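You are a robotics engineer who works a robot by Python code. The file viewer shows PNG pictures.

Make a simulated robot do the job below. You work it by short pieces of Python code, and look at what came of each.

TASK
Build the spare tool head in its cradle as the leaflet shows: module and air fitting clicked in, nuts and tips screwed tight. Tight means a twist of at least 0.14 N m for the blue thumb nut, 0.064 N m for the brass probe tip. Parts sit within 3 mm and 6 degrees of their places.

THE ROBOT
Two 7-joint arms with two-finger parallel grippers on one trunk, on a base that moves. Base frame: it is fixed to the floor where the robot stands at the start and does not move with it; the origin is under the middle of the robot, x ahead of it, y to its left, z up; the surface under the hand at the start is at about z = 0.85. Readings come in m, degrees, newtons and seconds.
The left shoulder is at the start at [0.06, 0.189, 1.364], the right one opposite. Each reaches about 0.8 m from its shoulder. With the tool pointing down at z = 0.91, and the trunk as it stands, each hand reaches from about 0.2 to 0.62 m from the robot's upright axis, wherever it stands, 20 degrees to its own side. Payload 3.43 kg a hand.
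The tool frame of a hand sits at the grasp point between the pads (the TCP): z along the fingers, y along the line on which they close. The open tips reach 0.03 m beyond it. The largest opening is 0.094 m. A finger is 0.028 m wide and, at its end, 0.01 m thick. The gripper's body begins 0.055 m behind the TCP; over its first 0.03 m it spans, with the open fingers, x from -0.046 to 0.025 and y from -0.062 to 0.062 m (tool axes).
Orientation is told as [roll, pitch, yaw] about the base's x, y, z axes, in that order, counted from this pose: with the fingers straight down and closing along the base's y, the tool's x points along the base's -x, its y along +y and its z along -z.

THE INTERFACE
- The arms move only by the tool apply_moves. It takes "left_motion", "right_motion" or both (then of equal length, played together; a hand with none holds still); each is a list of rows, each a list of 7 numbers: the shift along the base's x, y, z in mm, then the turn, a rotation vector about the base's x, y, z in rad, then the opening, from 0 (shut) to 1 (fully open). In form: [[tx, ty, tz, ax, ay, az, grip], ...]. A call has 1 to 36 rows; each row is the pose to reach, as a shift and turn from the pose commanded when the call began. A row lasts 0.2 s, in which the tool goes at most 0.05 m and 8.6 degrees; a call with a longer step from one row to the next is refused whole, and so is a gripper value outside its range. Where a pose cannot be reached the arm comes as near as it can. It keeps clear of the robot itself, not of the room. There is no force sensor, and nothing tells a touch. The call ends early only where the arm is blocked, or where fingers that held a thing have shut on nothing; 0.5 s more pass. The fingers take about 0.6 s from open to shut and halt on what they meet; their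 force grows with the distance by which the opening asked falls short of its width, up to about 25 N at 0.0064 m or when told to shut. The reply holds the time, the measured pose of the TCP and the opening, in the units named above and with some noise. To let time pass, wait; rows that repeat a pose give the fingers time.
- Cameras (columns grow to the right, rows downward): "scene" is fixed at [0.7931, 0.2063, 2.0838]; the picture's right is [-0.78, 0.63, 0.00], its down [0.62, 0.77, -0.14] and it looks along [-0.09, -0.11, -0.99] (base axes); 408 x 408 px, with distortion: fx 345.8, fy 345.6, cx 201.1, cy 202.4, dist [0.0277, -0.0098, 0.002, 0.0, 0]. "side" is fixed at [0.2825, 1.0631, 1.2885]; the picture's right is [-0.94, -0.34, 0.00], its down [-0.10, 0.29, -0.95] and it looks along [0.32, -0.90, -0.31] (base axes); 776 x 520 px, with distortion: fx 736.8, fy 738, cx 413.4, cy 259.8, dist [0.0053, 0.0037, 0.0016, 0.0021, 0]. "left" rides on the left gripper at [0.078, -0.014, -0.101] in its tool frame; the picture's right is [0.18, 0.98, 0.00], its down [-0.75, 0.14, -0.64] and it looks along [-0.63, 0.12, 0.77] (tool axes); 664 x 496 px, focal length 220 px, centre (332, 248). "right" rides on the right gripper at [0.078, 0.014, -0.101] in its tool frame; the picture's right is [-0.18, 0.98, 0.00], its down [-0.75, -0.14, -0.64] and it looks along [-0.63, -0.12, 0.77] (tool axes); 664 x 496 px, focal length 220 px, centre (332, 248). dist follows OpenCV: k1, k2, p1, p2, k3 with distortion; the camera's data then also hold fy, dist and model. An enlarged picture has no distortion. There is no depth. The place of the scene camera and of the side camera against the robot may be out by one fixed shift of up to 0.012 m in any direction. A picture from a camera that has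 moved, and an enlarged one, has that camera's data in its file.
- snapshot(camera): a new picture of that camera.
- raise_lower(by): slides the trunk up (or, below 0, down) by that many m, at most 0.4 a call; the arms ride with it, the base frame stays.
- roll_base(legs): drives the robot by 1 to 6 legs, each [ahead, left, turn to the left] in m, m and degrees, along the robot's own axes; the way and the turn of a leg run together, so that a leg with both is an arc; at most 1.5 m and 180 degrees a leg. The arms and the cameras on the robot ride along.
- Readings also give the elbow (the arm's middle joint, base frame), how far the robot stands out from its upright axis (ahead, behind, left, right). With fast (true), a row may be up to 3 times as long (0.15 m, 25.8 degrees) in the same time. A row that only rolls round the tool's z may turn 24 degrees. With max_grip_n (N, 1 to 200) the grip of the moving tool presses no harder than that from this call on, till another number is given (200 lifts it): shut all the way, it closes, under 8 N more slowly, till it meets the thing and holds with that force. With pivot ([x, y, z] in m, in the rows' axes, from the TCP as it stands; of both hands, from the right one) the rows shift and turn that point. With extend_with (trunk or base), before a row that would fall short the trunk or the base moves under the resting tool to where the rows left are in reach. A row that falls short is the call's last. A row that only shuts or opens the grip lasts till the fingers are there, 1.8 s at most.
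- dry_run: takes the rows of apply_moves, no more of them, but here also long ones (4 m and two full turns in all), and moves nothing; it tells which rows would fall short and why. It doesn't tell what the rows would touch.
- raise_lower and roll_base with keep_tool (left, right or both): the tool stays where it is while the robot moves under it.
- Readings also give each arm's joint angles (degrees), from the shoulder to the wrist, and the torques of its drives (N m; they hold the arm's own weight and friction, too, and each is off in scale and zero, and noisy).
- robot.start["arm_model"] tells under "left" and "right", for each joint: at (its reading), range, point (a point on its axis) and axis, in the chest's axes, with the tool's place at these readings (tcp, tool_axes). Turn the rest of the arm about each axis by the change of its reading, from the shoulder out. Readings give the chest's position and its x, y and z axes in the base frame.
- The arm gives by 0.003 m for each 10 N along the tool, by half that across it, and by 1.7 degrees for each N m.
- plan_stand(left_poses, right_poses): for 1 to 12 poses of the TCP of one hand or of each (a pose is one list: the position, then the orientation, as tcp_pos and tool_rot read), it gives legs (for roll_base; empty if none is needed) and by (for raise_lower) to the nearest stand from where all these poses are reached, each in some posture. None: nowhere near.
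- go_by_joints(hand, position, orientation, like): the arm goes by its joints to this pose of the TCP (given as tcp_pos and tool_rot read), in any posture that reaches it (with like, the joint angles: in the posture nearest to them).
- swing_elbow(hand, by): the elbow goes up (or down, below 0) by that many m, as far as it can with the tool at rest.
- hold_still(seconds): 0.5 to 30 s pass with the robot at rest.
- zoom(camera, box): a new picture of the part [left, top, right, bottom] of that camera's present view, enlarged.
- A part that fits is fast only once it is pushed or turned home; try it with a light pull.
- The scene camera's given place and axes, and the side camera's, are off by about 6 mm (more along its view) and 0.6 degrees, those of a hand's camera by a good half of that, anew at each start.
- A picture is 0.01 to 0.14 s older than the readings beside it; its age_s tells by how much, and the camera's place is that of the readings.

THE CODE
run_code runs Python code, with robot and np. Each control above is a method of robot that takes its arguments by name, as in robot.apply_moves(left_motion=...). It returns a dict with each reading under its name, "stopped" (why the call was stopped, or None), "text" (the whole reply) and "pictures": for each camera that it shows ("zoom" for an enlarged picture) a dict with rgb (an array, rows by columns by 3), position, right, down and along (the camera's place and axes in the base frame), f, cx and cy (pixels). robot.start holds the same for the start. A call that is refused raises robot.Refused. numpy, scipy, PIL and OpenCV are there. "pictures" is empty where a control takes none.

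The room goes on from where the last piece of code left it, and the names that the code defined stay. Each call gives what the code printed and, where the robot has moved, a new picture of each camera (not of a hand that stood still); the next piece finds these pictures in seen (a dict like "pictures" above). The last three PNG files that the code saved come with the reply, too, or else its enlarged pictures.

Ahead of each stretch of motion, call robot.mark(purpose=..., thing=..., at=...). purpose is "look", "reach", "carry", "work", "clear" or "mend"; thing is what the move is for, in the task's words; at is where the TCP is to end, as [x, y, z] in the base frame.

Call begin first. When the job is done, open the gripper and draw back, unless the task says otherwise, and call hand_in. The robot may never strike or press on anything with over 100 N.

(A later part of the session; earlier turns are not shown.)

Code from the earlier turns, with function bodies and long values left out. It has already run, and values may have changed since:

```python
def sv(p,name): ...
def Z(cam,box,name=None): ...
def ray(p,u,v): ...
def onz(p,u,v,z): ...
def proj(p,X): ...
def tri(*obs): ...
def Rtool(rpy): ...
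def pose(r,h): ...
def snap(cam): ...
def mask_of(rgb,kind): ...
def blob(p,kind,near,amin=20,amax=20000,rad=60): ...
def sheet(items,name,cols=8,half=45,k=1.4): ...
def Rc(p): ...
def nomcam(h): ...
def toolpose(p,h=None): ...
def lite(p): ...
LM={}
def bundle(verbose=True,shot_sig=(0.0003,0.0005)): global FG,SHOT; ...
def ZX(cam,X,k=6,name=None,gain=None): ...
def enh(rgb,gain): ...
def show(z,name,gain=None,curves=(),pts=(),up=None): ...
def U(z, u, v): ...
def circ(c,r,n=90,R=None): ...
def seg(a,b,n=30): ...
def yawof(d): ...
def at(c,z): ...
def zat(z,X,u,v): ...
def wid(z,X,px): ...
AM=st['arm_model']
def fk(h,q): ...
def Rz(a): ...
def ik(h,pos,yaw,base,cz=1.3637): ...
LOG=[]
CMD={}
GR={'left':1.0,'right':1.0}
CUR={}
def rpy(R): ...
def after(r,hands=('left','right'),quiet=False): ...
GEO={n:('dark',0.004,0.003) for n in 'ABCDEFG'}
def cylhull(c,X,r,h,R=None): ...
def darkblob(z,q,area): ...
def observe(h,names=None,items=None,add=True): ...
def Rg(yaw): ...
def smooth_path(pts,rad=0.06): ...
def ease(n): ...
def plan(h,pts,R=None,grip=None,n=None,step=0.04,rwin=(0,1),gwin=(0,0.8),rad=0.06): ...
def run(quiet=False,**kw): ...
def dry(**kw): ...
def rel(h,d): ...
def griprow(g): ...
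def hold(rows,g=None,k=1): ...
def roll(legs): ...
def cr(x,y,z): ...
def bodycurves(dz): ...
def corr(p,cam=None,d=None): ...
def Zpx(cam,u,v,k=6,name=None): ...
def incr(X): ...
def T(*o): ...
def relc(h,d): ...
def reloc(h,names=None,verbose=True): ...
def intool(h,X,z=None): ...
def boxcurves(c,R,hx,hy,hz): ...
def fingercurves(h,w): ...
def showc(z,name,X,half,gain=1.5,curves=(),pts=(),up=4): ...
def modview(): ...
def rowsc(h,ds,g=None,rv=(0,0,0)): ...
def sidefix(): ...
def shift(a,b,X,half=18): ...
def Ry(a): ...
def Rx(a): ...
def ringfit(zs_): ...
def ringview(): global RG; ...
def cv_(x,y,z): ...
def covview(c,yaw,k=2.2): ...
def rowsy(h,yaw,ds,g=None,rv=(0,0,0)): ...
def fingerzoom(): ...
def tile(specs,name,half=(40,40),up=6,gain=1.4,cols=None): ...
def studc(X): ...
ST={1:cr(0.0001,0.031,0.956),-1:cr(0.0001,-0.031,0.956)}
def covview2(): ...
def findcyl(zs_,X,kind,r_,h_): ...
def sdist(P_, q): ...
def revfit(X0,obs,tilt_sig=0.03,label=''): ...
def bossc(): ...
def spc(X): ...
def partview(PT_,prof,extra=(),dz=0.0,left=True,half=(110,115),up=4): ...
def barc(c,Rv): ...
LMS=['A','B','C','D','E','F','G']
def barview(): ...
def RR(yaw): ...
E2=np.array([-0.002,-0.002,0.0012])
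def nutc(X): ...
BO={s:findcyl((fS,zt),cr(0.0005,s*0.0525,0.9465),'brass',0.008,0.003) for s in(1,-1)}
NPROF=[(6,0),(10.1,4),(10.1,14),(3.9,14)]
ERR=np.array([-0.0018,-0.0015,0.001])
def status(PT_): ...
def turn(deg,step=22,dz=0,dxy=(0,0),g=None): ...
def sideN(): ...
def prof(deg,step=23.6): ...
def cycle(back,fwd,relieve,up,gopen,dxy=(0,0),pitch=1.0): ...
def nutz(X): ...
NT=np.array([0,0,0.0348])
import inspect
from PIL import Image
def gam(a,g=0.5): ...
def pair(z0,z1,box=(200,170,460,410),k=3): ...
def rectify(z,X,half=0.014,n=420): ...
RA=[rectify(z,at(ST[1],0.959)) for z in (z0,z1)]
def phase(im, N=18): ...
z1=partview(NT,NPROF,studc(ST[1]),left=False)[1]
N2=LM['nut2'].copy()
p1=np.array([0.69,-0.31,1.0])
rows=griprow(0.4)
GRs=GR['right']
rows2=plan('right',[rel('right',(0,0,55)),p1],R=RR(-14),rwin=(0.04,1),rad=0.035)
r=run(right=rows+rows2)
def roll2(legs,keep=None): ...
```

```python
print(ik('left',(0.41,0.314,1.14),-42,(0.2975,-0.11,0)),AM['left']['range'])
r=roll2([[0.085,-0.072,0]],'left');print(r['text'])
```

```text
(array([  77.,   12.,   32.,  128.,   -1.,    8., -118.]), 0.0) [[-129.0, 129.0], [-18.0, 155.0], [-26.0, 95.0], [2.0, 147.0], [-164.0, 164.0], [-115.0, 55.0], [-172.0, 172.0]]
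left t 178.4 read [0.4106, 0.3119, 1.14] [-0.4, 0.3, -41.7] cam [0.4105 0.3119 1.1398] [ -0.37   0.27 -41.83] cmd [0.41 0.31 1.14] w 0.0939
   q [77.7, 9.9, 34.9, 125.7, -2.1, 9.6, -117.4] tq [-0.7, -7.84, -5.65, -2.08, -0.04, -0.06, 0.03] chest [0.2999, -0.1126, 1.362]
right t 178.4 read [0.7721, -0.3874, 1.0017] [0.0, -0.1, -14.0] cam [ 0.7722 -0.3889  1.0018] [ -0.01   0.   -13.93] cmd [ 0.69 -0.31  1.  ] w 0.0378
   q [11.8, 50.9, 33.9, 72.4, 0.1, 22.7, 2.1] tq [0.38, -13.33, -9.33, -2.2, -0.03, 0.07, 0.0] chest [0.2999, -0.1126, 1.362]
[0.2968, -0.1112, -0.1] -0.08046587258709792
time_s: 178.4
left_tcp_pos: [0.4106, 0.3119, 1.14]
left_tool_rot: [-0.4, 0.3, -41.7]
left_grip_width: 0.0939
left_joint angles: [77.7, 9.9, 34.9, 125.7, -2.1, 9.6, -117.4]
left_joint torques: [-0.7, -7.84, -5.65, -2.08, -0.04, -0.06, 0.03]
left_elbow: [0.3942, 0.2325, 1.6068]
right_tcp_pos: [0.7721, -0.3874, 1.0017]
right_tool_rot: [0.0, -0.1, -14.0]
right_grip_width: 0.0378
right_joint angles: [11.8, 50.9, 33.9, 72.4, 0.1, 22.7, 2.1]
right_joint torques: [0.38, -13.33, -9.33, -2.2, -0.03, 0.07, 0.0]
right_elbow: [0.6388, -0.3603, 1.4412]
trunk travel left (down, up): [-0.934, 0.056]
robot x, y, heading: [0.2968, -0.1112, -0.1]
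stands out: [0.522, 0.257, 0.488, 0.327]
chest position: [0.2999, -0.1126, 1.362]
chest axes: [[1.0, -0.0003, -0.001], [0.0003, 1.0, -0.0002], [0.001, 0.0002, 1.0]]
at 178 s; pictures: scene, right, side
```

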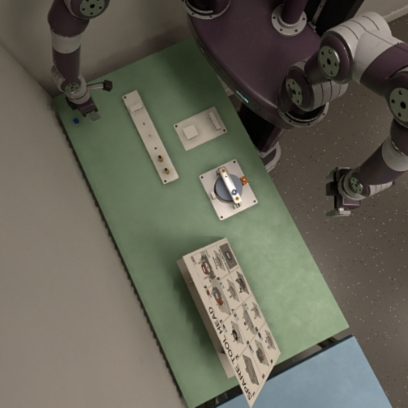

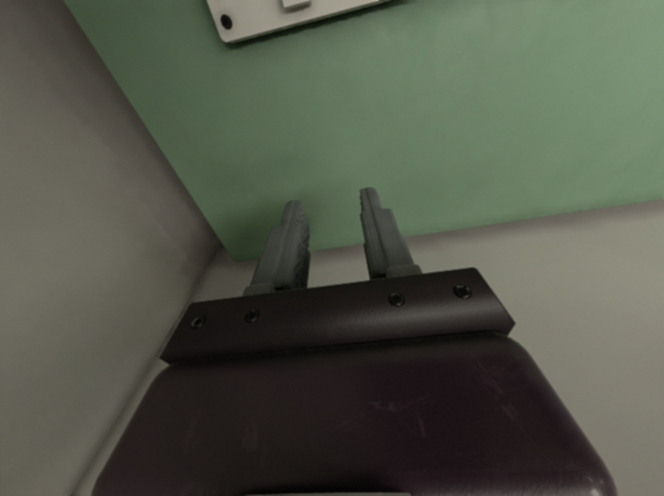

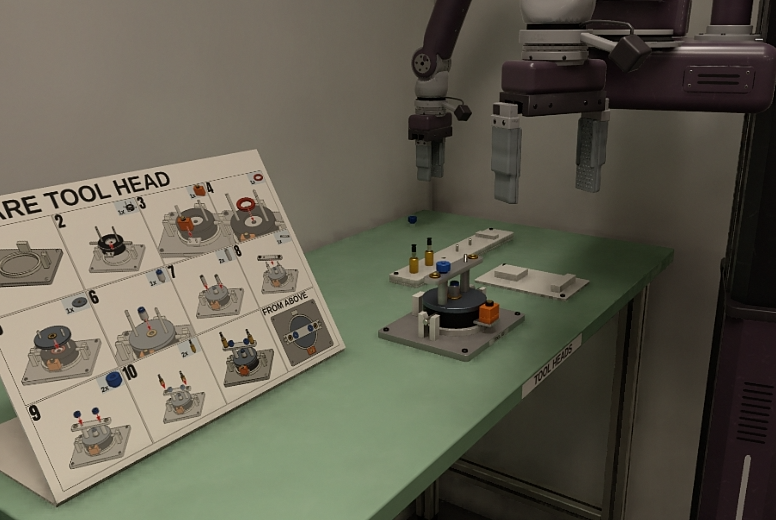

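```python
print(CMD, ERR, E2)
zs=showc(ZX('side',N2,6),'l1.png',N2,(70,60),1.5,nutc(at(N2,0.8487)),up=6)
zc=showc(ZX('scene',N2,6),'l2.png',N2,(150,150),1.5,nutc(at(N2,0.8487)),up=3)
E3=CUR['right'][0]-CMD['right'][0];print(E3)
tgt=at(N2,0.905)-E3
rows=plan('right',[tgt+[-0.004,0.004,0.03],tgt],R=Rg(-14),rad=0.03);print(len(rows));dry(right=rows+[[*((tgt-[0,0,0.022]-CMD['right'][0])*1000),*rows[-1][3:]]])
```

```text
{'left': (array([0.4114, 0.3073, 1.1406]), array([[-0.7431,  0.6691,  0.    ],
       [ 0.6691,  0.7431,  0.    ],
       [ 0.    ,  0.    , -1.    ]])), 'right': (array([ 0.7734, -0.3835,  1.0021]), array([[-0.9706,  0.2407,  0.    ],
       [ 0.2407,  0.9706, -0.    ],
       [ 0.    , -0.    , -1.    ]]))} [-0.0018 -0.0015  0.001 ] [-0.002  -0.002   0.0012]
[-0.0011 -0.0054 -0.0003]
5
every row is in reach
at 178 s; pictures: scene, side, l1.png, l2.png
```

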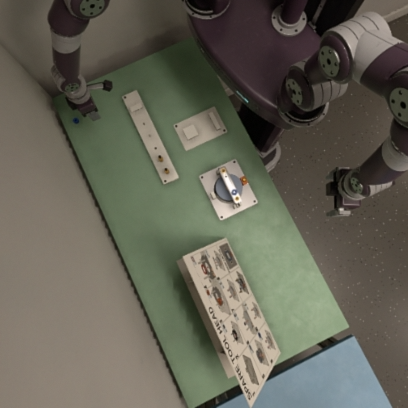

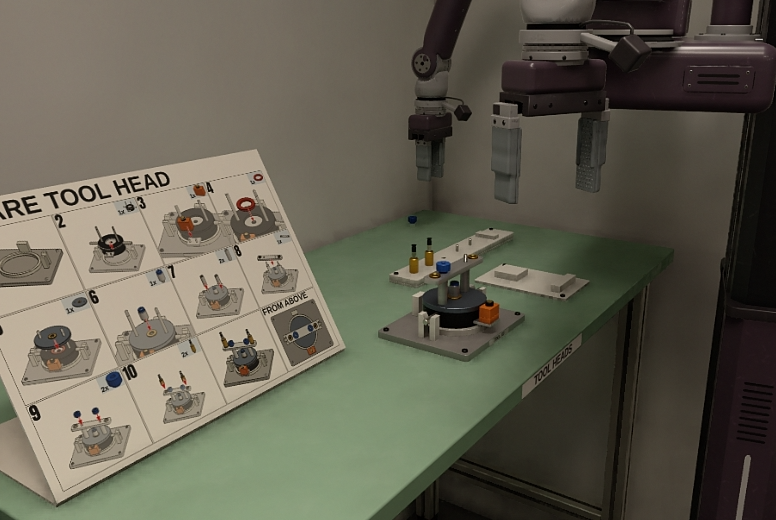

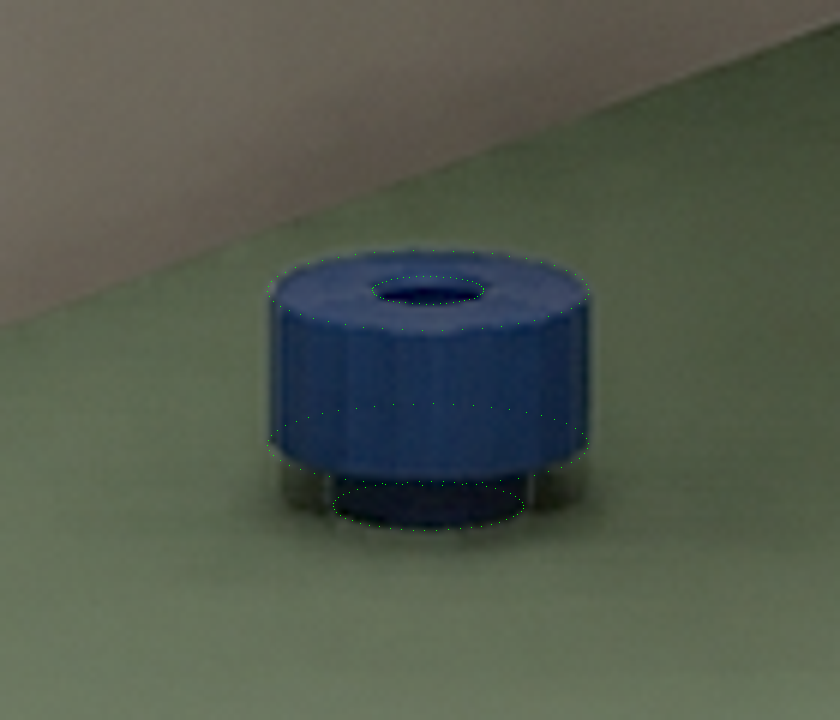

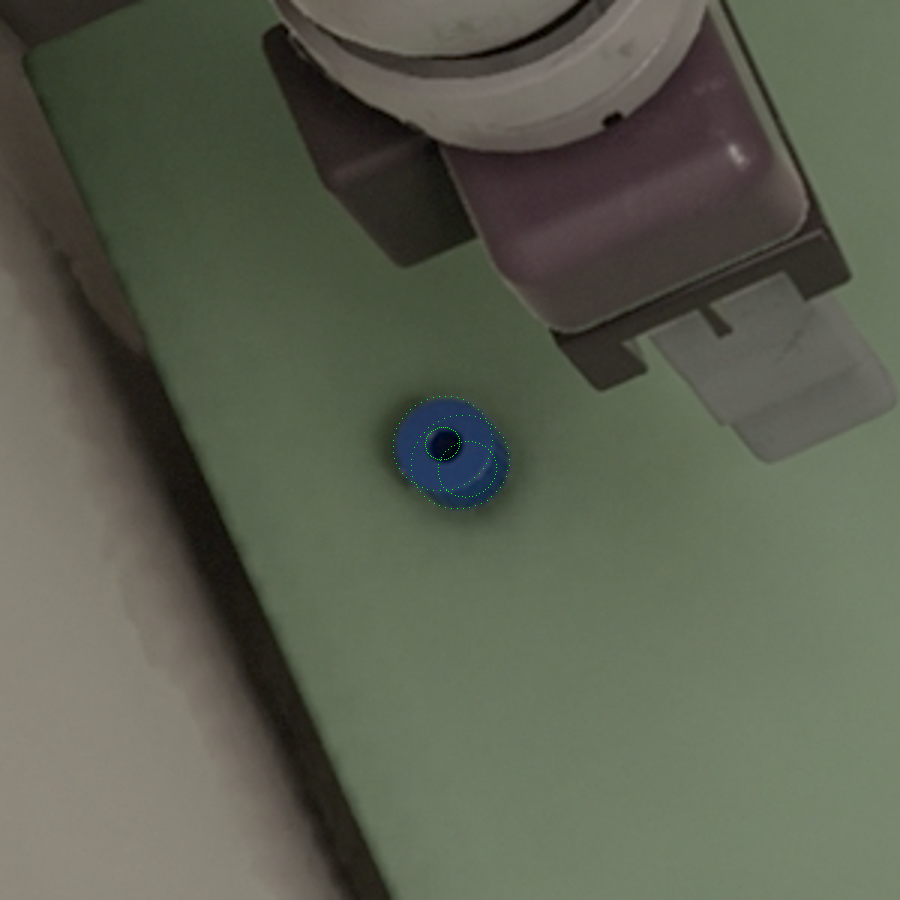

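```python
t,R=CUR['right']
def tline(x,y0,y1,z): return np.array([t+R@np.array([x,y,z]) for y in np.linspace(y0,y1,30)])
def vline(x,y,z0,z1): return np.array([t+R@np.array([x,y,z]) for z in np.linspace(z0,z1,60)])
X=t+[0,0,0.12]
cv=[vline(-0.046,y,-0.055,-0.25) for y in(-0.02,0.02)]+[vline(-0.068,0,0.03,-0.25)]
show(ZX('side',X,4),'l1.png',1.3,cv);show(ZX('scene',X,6),'l2.png',2.2,cv)
```

```text
at 178 s; pictures: l1.png, l2.png
```

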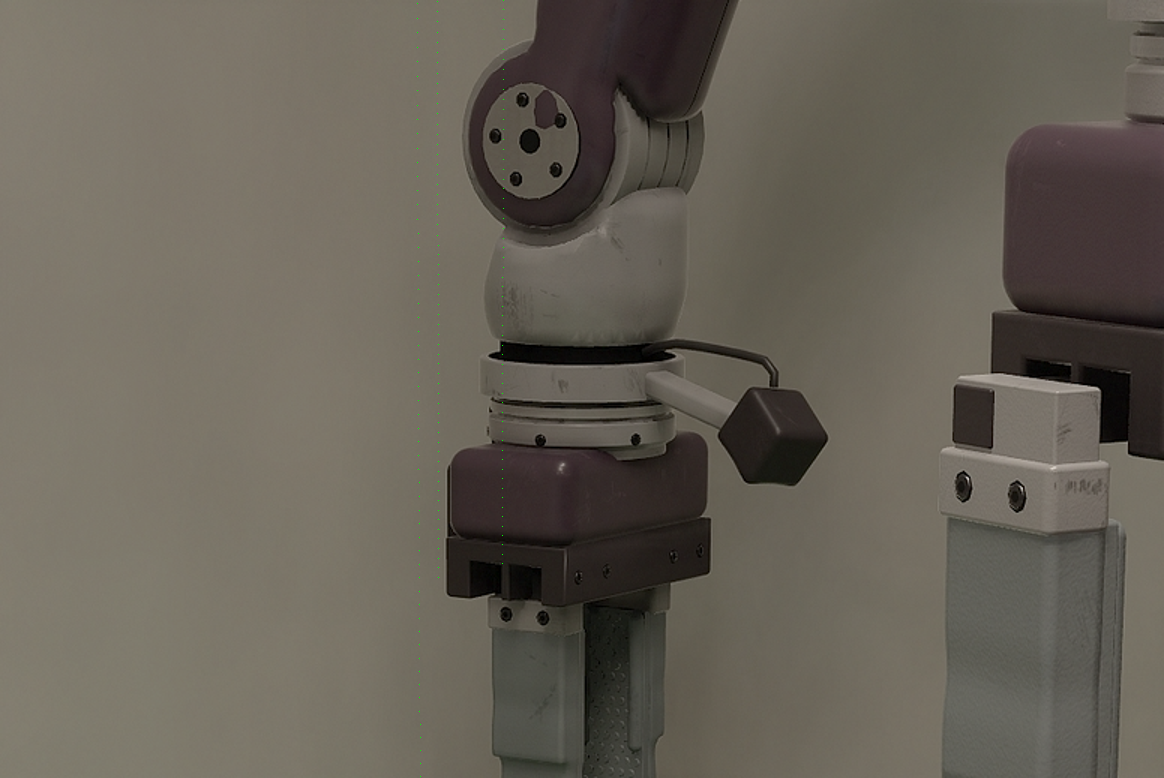

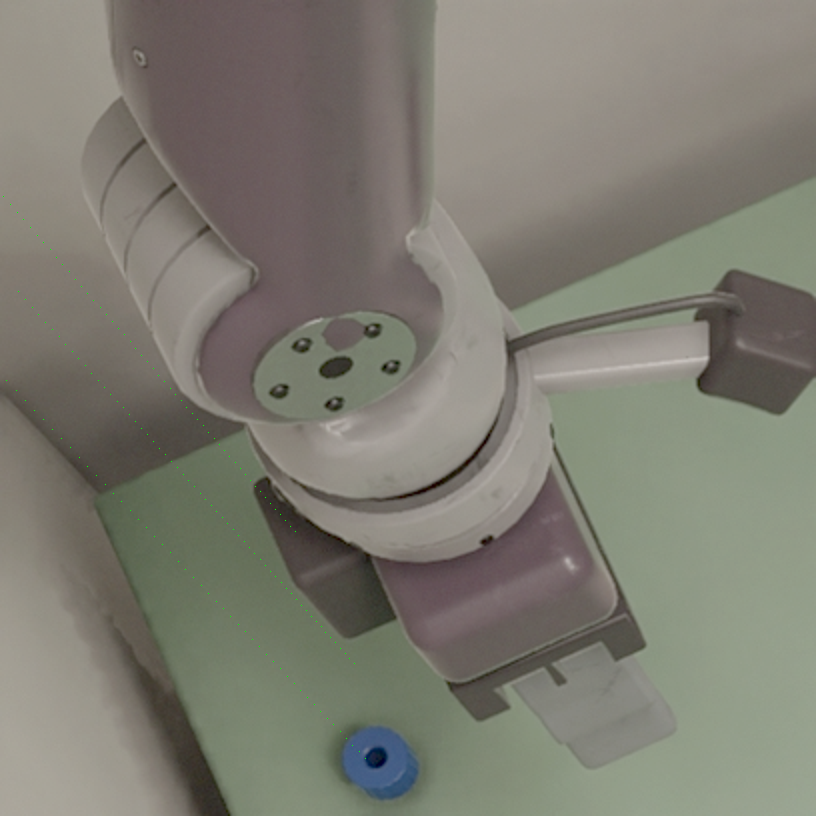

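```python
rows=plan('right',[tgt+[-0.004,0.004,0.03],tgt],R=Rg(-14),rad=0.03,n=7)
r=run(right=rows)
GEO.pop('nut2',None)
t,R=CUR['right']
zs=showc(ZX('side',N2,6),'l1.png',N2+[0,0,0.01],(80,80),1.5,nutc(at(N2,0.8487))+fingercurves('right',r['right_grip_width']),up=5)
zr=ZX('right',N2,6);show(zr,'l2.png',1.5,nutc(at(N2,0.8487)))
print(NPROF,NT)
```

```text
["right joints allow a turn about the tool's z of: [170.0, -160.0]"]
right t 180.3 read [0.8417, -0.4656, 0.9034] [0.0, 0.0, -14.0] cam [ 0.8414 -0.4661  0.9015] [  0.04   0.07 -13.93] cmd [ 0.8415 -0.4588  0.9053] w 0.0378
   q [18.8, 90.1, 13.3, 35.8, 0.1, 40.7, -4.9] tq [-0.09, -15.84, -10.06, -3.35, -0.03, 0.08, 0.0] chest [0.3, -0.1124, 1.362]
[(6, 0), (10.1, 4), (10.1, 14), (3.9, 14)] [0.     0.     0.0348]
at 180 s; pictures: scene, right, side, l1.png, l2.png
```

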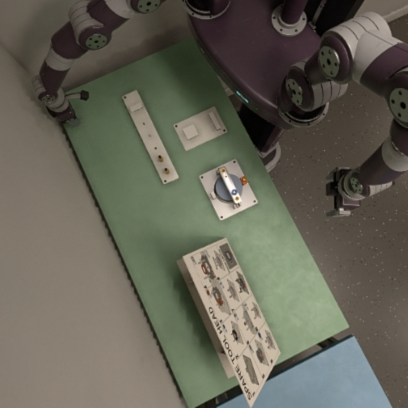

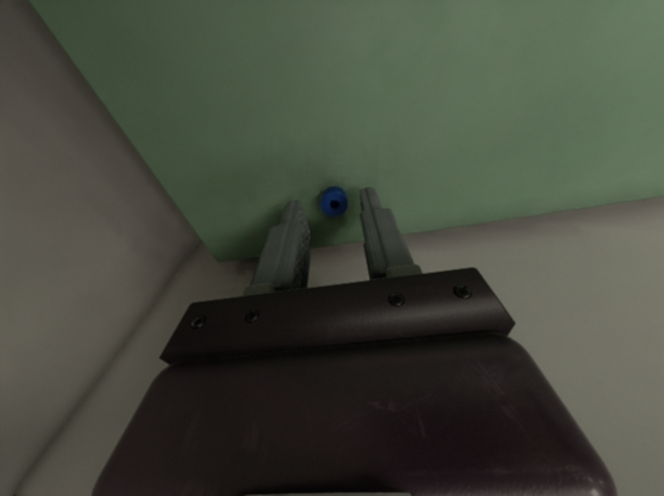

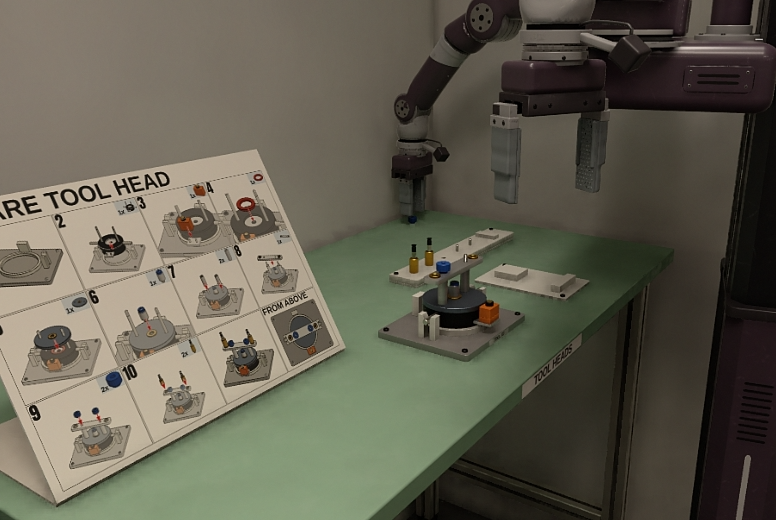

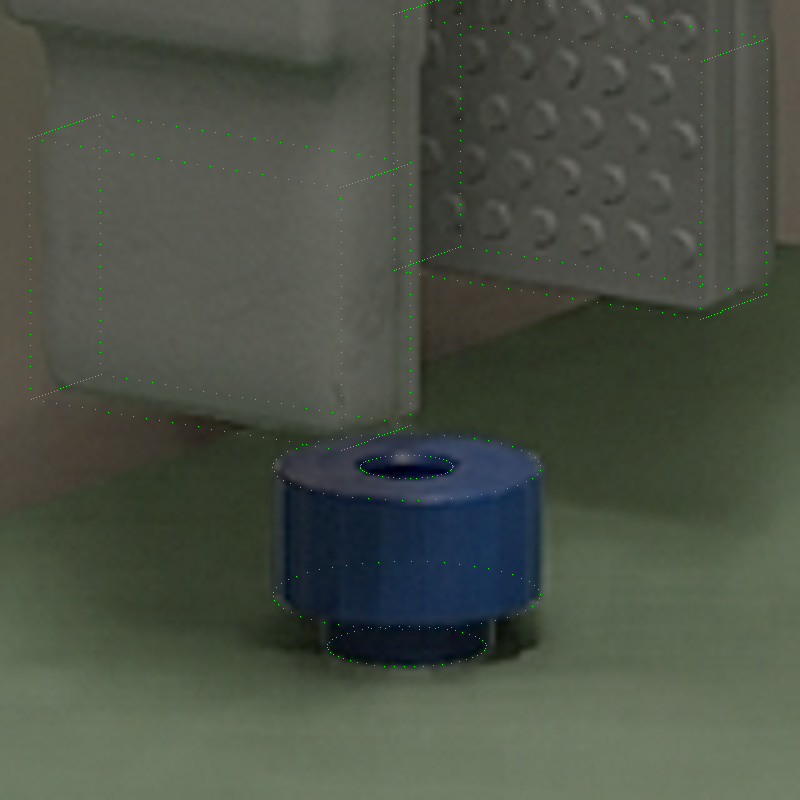

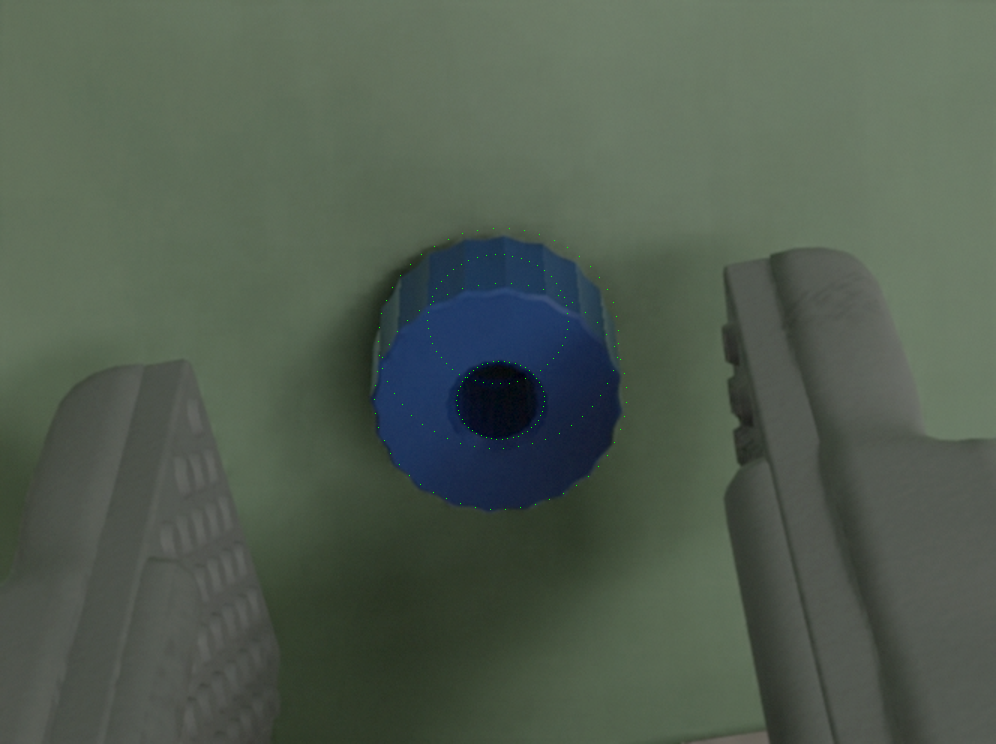

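```python
Xn=onz(*U(zr,497/1.5,400/1.5),0.8627-0.001) if False else None
Xn=onz(*U(zr,497,400),0.8627-0.001);print(Xn,intool('right',Xn))
d=(Xn-CUR['right'][0])*1000;d[2]=(0.8835-0.9026)*1000;print(d)
assert np.abs(d[:2]).max()<3.5
rows=hold(plan('right',[rel('right',(d[0],d[1],-6)),rel('right',d)],grip=0.31,n=4,rad=0.004),0)
r=run(right=rows,max_grip_n=12)
zs,zr,_=partview(NT,NPROF,left=False)
```

```text
[ 0.8407 -0.4646  0.8617] [0.001  0.0012 0.0398]
[ -0.7601   1.4897 -19.1   ]
["right joints allow a turn about the tool's z of: [170.0, -160.0]"]
right t 182.7 read [0.8406, -0.4633, 0.8844] [0.0, -0.1, -14.0] cam [ 0.8394 -0.4616  0.8843] [ -0.02   0.04 -13.92] cmd [ 0.8407 -0.4573  0.8862] w 0.0193
   q [18.5, 95.2, 11.0, 32.3, 0.0, 41.3, -4.6] tq [0.45, -16.6, -9.5, -3.15, -0.03, -0.07, -0.03] chest [0.3001, -0.1126, 1.362]
part origin [ 388.62 -472.1   849.45] lowest [ 388.62 -472.1   849.45]
at 183 s; pictures: scene, right, side, l1.png, l2.png
```

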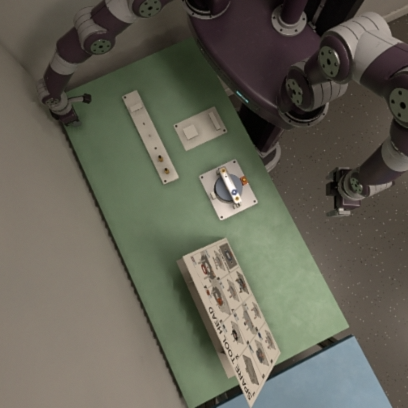

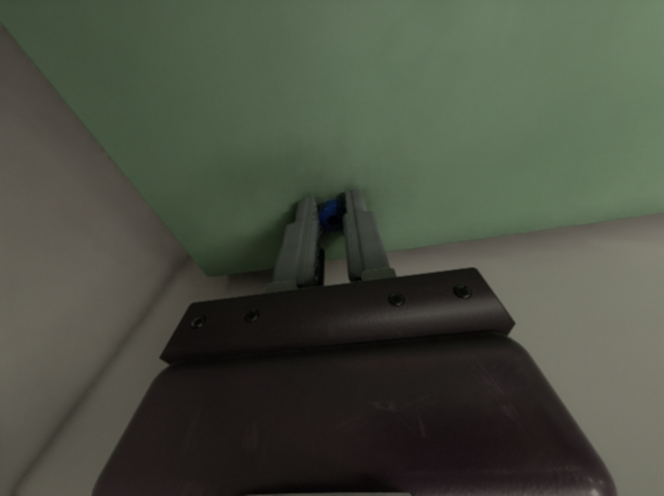

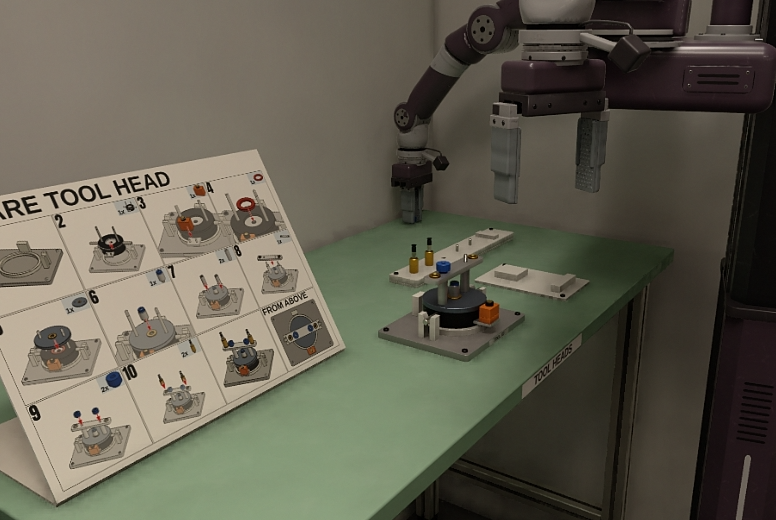

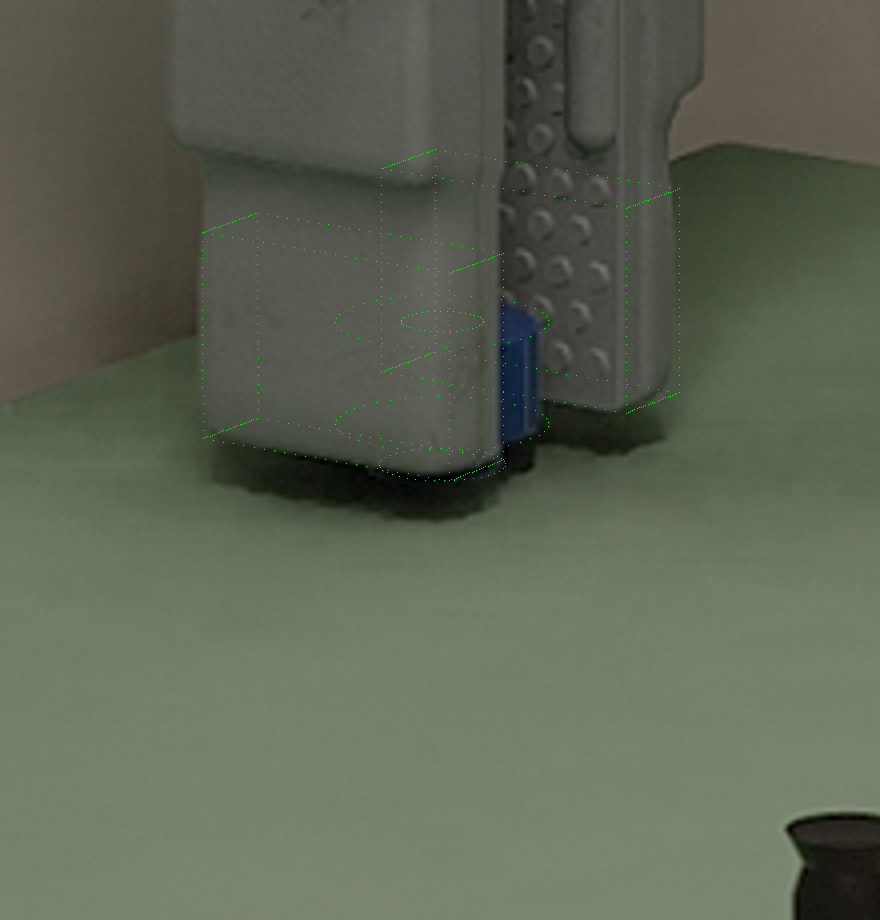

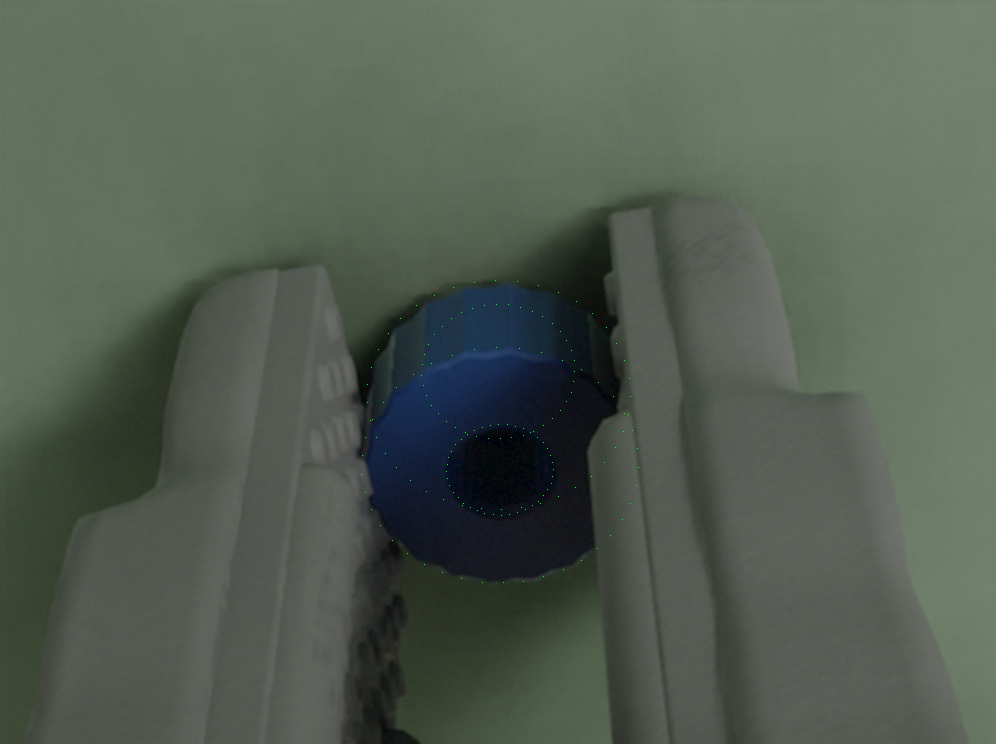

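```python
print(ST,BO)
zs=ZX('side',cr(0,0,0.95),6);zc=ZX('scene',cr(0,0,0.95),6)
for s in (1,-1): findcyl((zs,zc),BO[s]-[0,0,0.0015],'brass',0.008,0.003)
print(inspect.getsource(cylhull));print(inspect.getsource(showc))
cv=studc(ST[-1])+[circ(at(BO[-1],0.948),0.008,60),circ(at(BO[-1],0.945),0.008,60)]
z1=showc(zs,'l1.png',cr(0,-0.04,0.95),(70,50),1.5,cv,up=7)
cv2=cv+nutc(at(ST[1],0.945))+[circ(at(BO[1],0.948),0.008,60)]
z2=showc(zc,'l2.png',cr(0,0,0.95),(100,130),1.2,cv2,up=4)
reloc('left',LMS);z3=showc(ZX('left',cr(0,0,0.95),6),'l3.png',cr(0,0,0.95),(130,110),1.3,cv2,up=4)
```

```text
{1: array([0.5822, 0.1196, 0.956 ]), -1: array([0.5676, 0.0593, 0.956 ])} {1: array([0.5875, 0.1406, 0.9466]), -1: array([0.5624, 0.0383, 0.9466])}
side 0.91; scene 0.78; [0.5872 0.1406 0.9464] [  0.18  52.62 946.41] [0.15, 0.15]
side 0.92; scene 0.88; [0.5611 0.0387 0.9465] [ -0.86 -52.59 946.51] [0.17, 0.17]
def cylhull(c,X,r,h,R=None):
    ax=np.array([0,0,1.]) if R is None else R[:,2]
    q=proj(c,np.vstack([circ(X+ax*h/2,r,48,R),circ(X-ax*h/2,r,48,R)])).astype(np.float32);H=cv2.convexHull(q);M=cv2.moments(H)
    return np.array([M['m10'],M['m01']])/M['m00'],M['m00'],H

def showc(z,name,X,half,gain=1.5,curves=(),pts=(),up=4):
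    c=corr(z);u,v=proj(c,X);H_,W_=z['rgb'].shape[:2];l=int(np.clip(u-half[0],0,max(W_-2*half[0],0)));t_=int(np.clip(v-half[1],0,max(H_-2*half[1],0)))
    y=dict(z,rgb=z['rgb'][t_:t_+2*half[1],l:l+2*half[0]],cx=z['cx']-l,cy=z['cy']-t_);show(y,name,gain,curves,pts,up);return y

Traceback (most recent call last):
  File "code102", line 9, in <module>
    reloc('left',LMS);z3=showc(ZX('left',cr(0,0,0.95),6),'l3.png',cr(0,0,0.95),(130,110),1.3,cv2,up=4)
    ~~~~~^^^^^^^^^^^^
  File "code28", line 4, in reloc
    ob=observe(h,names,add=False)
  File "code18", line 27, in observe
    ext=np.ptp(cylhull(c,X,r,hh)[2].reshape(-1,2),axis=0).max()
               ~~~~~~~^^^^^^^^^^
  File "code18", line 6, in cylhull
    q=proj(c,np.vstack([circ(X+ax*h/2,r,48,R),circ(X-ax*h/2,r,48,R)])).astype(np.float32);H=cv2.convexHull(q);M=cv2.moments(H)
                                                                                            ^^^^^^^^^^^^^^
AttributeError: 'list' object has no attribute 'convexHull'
at 183 s; pictures: l1.png, l2.png
```

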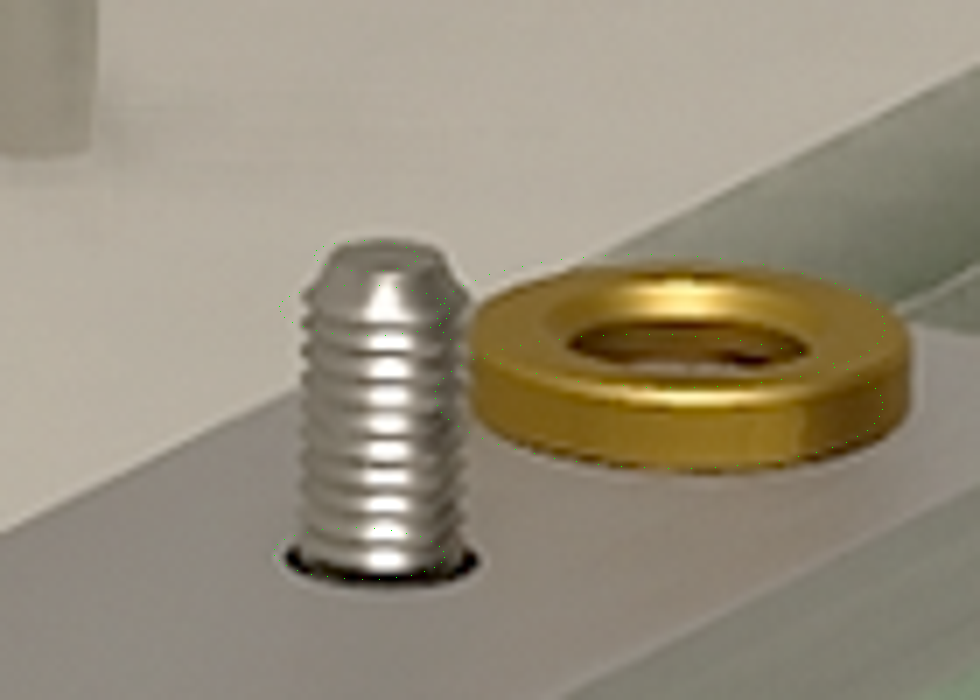

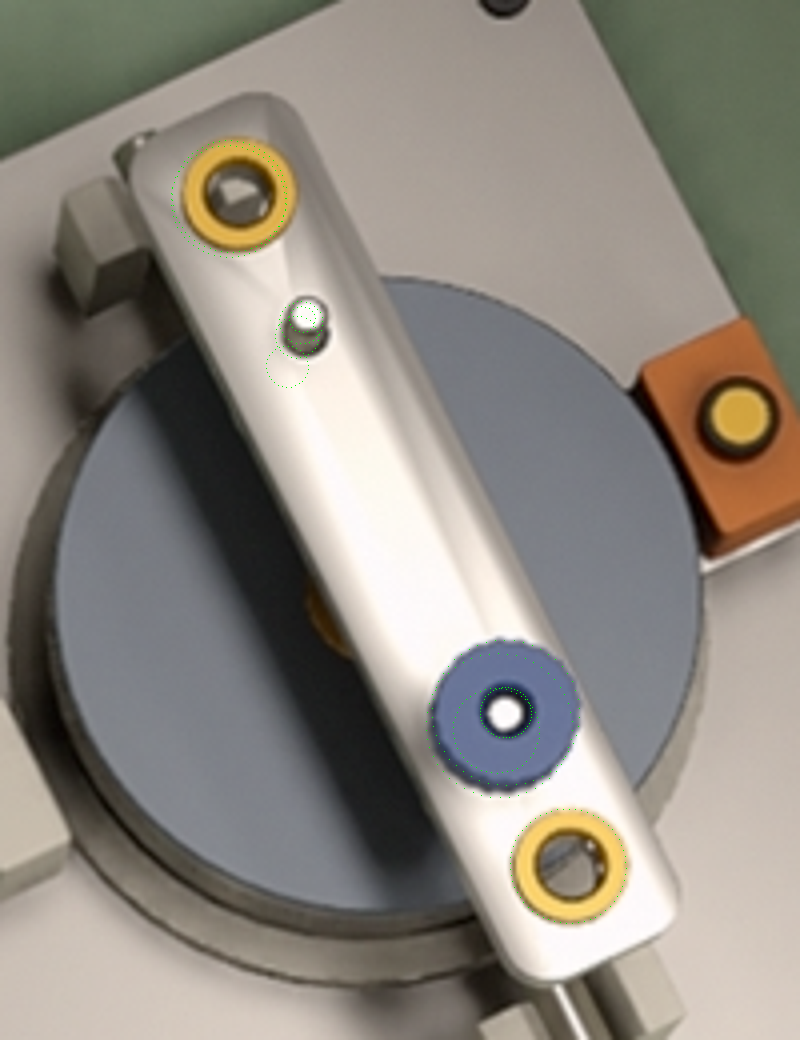

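```python
import cv2
ST[-1]=cr(-0.00045,-0.0310,0.956);ST[1]=cr(0.00015,0.0310,0.956);BO[1]=cr(0.00018,0.0526,0.9465);BO[-1]=cr(-0.0008,-0.0526,0.9465)
E3=np.array([-0.0015,-0.0025,0.001])
tgt=at(ST[-1],0.9605+0.0348)
robot.mark(purpose='carry',thing='second blue thumb nut',at=[float(ST[-1][0]),float(ST[-1][1]),0.984])
p0=CMD['right'][0]
rows=plan('right',[p0+[-0.002,0.002,0.03],p0+[-0.10,0.10,0.12],at(tgt-E3,1.035),tgt-E3],R=RR(132),rwin=(0.10,0.96),rad=0.04,n=26)
a=np.array(rows);print(np.degrees(np.abs(np.diff(a[:,5]))).max(),np.linalg.norm(np.diff(a[:,:3],axis=0),axis=1).max());print((a[:,:3]/1000+p0).round(3)[-8:]);dry(right=rows)
```

```text
8.634357162766475 34.14470804115046
[[ 0.607 -0.033  1.028]
 [ 0.595 -0.003  1.031]
 [ 0.585  0.022  1.032]
 [ 0.576  0.043  1.032]
 [ 0.57   0.058  1.023]
 [ 0.568  0.062  1.01 ]
 [ 0.568  0.062  1.   ]
 [ 0.568  0.062  0.994]]
every row is in reach
at 183 s; pictures: scene, side
```

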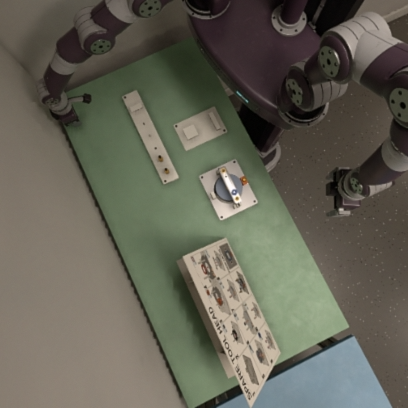

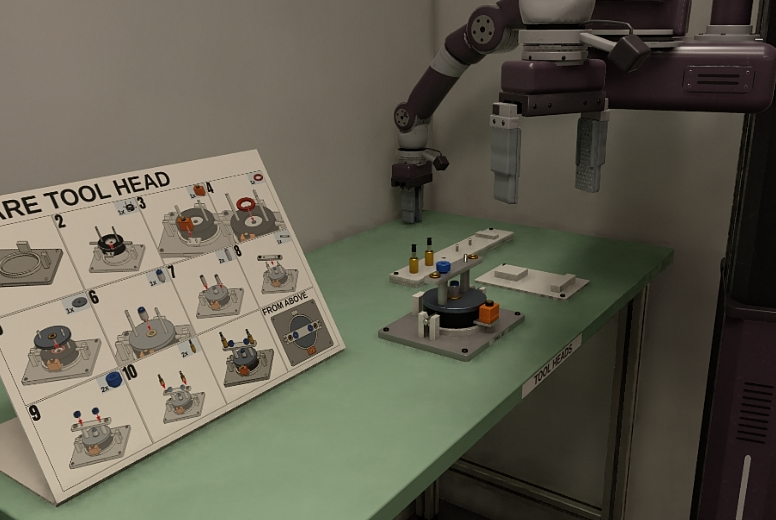

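```python
rows=plan('right',[p0+[-0.002,0.002,0.03],p0+[-0.10,0.10,0.12],at(tgt-E3,1.03),tgt-E3],R=RR(132),rwin=(0.08,0.97),rad=0.04,n=26)
r=run(right=rows)
status(NT)
zs,zr,_=partview(NT,NPROF,studc(ST[-1]),left=False);print(incr(ST[-1]))
```

```text
["right joints allow a turn about the tool's z of: [240.0, -100.0]"]
right t 189.1 read [0.5673, 0.0577, 0.9915] [0.1, 0.0, 131.9] cam [0.5672 0.0569 0.991 ] [  0.13   0.08 132.01] cmd [0.5682 0.0621 0.9943] w 0.0193
   q [-59.8, 51.0, 35.6, 72.1, 0.2, 21.3, -72.4] tq [0.74, -13.56, -9.07, -2.1, 0.04, -0.09, -0.08] chest [0.2986, -0.111, 1.3627]
part [ -0.77 -31.95 956.4 ] rpy [  0.13   0.06 131.97] err [-2.   -3.27 -3.1 ] cmd yaw [  0.     0.   132.15]
part origin [ -0.77 -31.95 956.4 ] lowest [ -0.77 -31.95 956.4 ]
[ -0.45 -31.   956.  ]
at 189 s; pictures: scene, right, side, l1.png, l2.png
```

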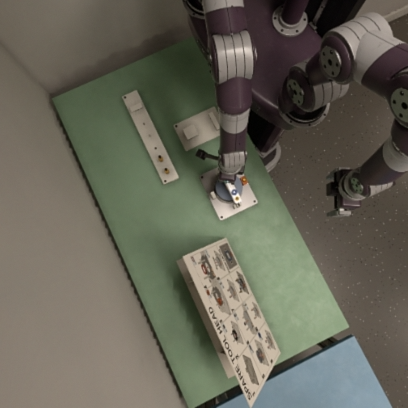

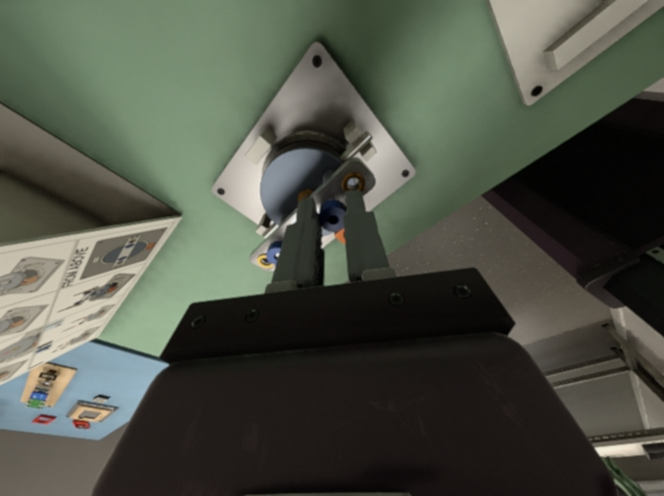

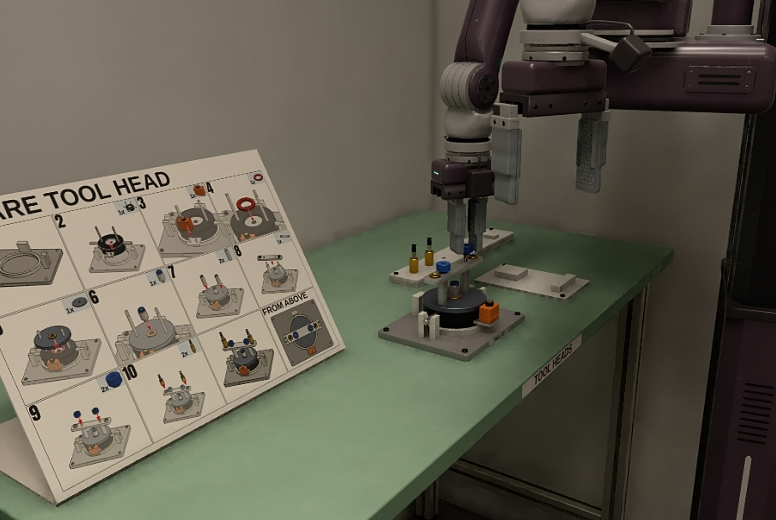

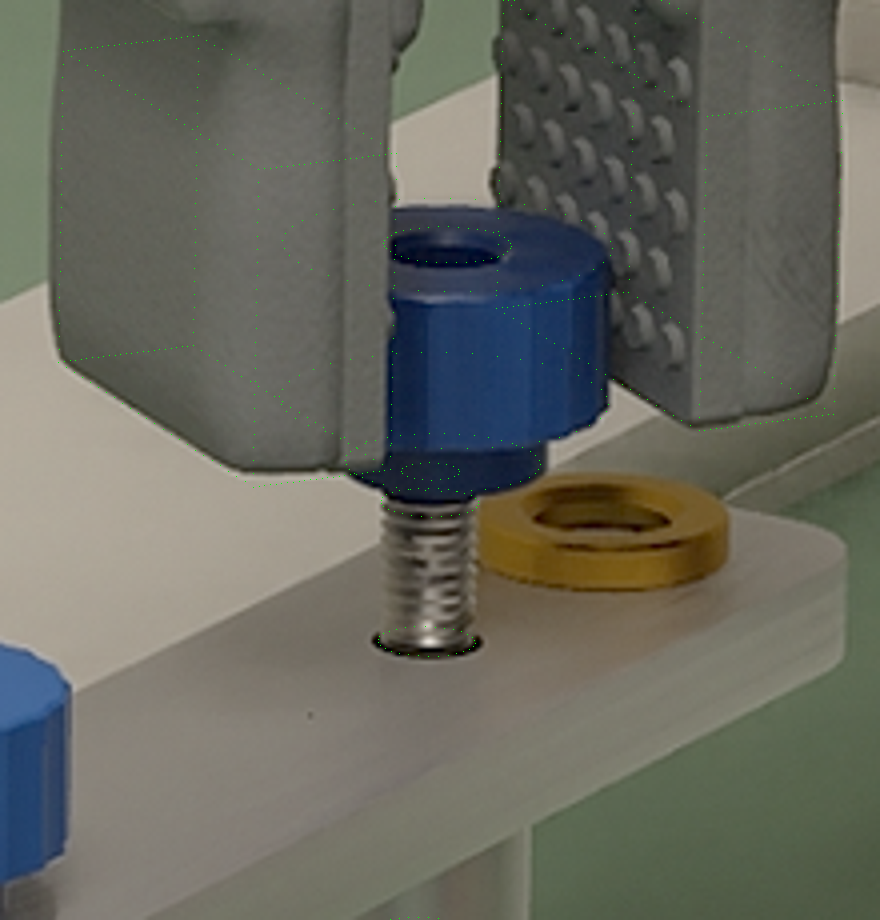

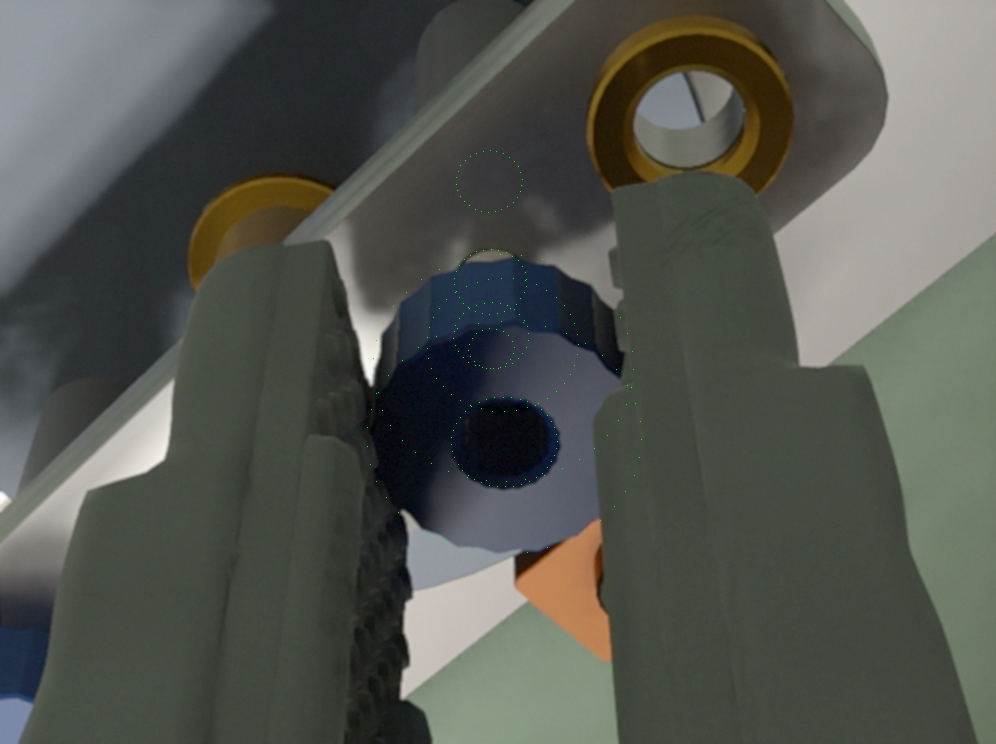

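```python
E3=np.array([-0.002,-0.0033,-0.0031])
r=run(right=rowsc('right',[(0.22,0.5,0),(0.42,0.95,-0.2),(0.42,0.95,-2),(0.42,0.95,-5),(0.42,0.95,-8),(0.42,0.95,-10.0)]))
status(NT)
zs,zr,_=partview(NT,NPROF,studc(ST[-1]),left=False);print(nutz(ST[-1]))
```

```text
["right joints allow a turn about the tool's z of: [240.0, -100.0]"]
right t 190.6 read [0.568, 0.0582, 0.9854] [0.2, 0.0, 131.8] cam [0.5671 0.0582 0.9843] [  0.26   0.04 132.  ] cmd [0.5688 0.0629 0.9843] w 0.0193
   q [-59.7, 52.6, 35.3, 70.9, 0.2, 21.3, -72.4] tq [0.18, -12.4, -8.86, -2.49, -0.07, -0.38, 0.0] chest [0.298, -0.1124, 1.3619]
part [  0.07 -31.61 949.35] rpy [  0.24   0.03 131.97] err [-1.67 -3.93 -0.15] cmd yaw [  0.     0.   132.15]
part origin [  0.07 -31.61 949.35] lowest [  0.07 -31.61 949.35]
3.71
at 191 s; pictures: scene, right, side, l1.png, l2.png
```

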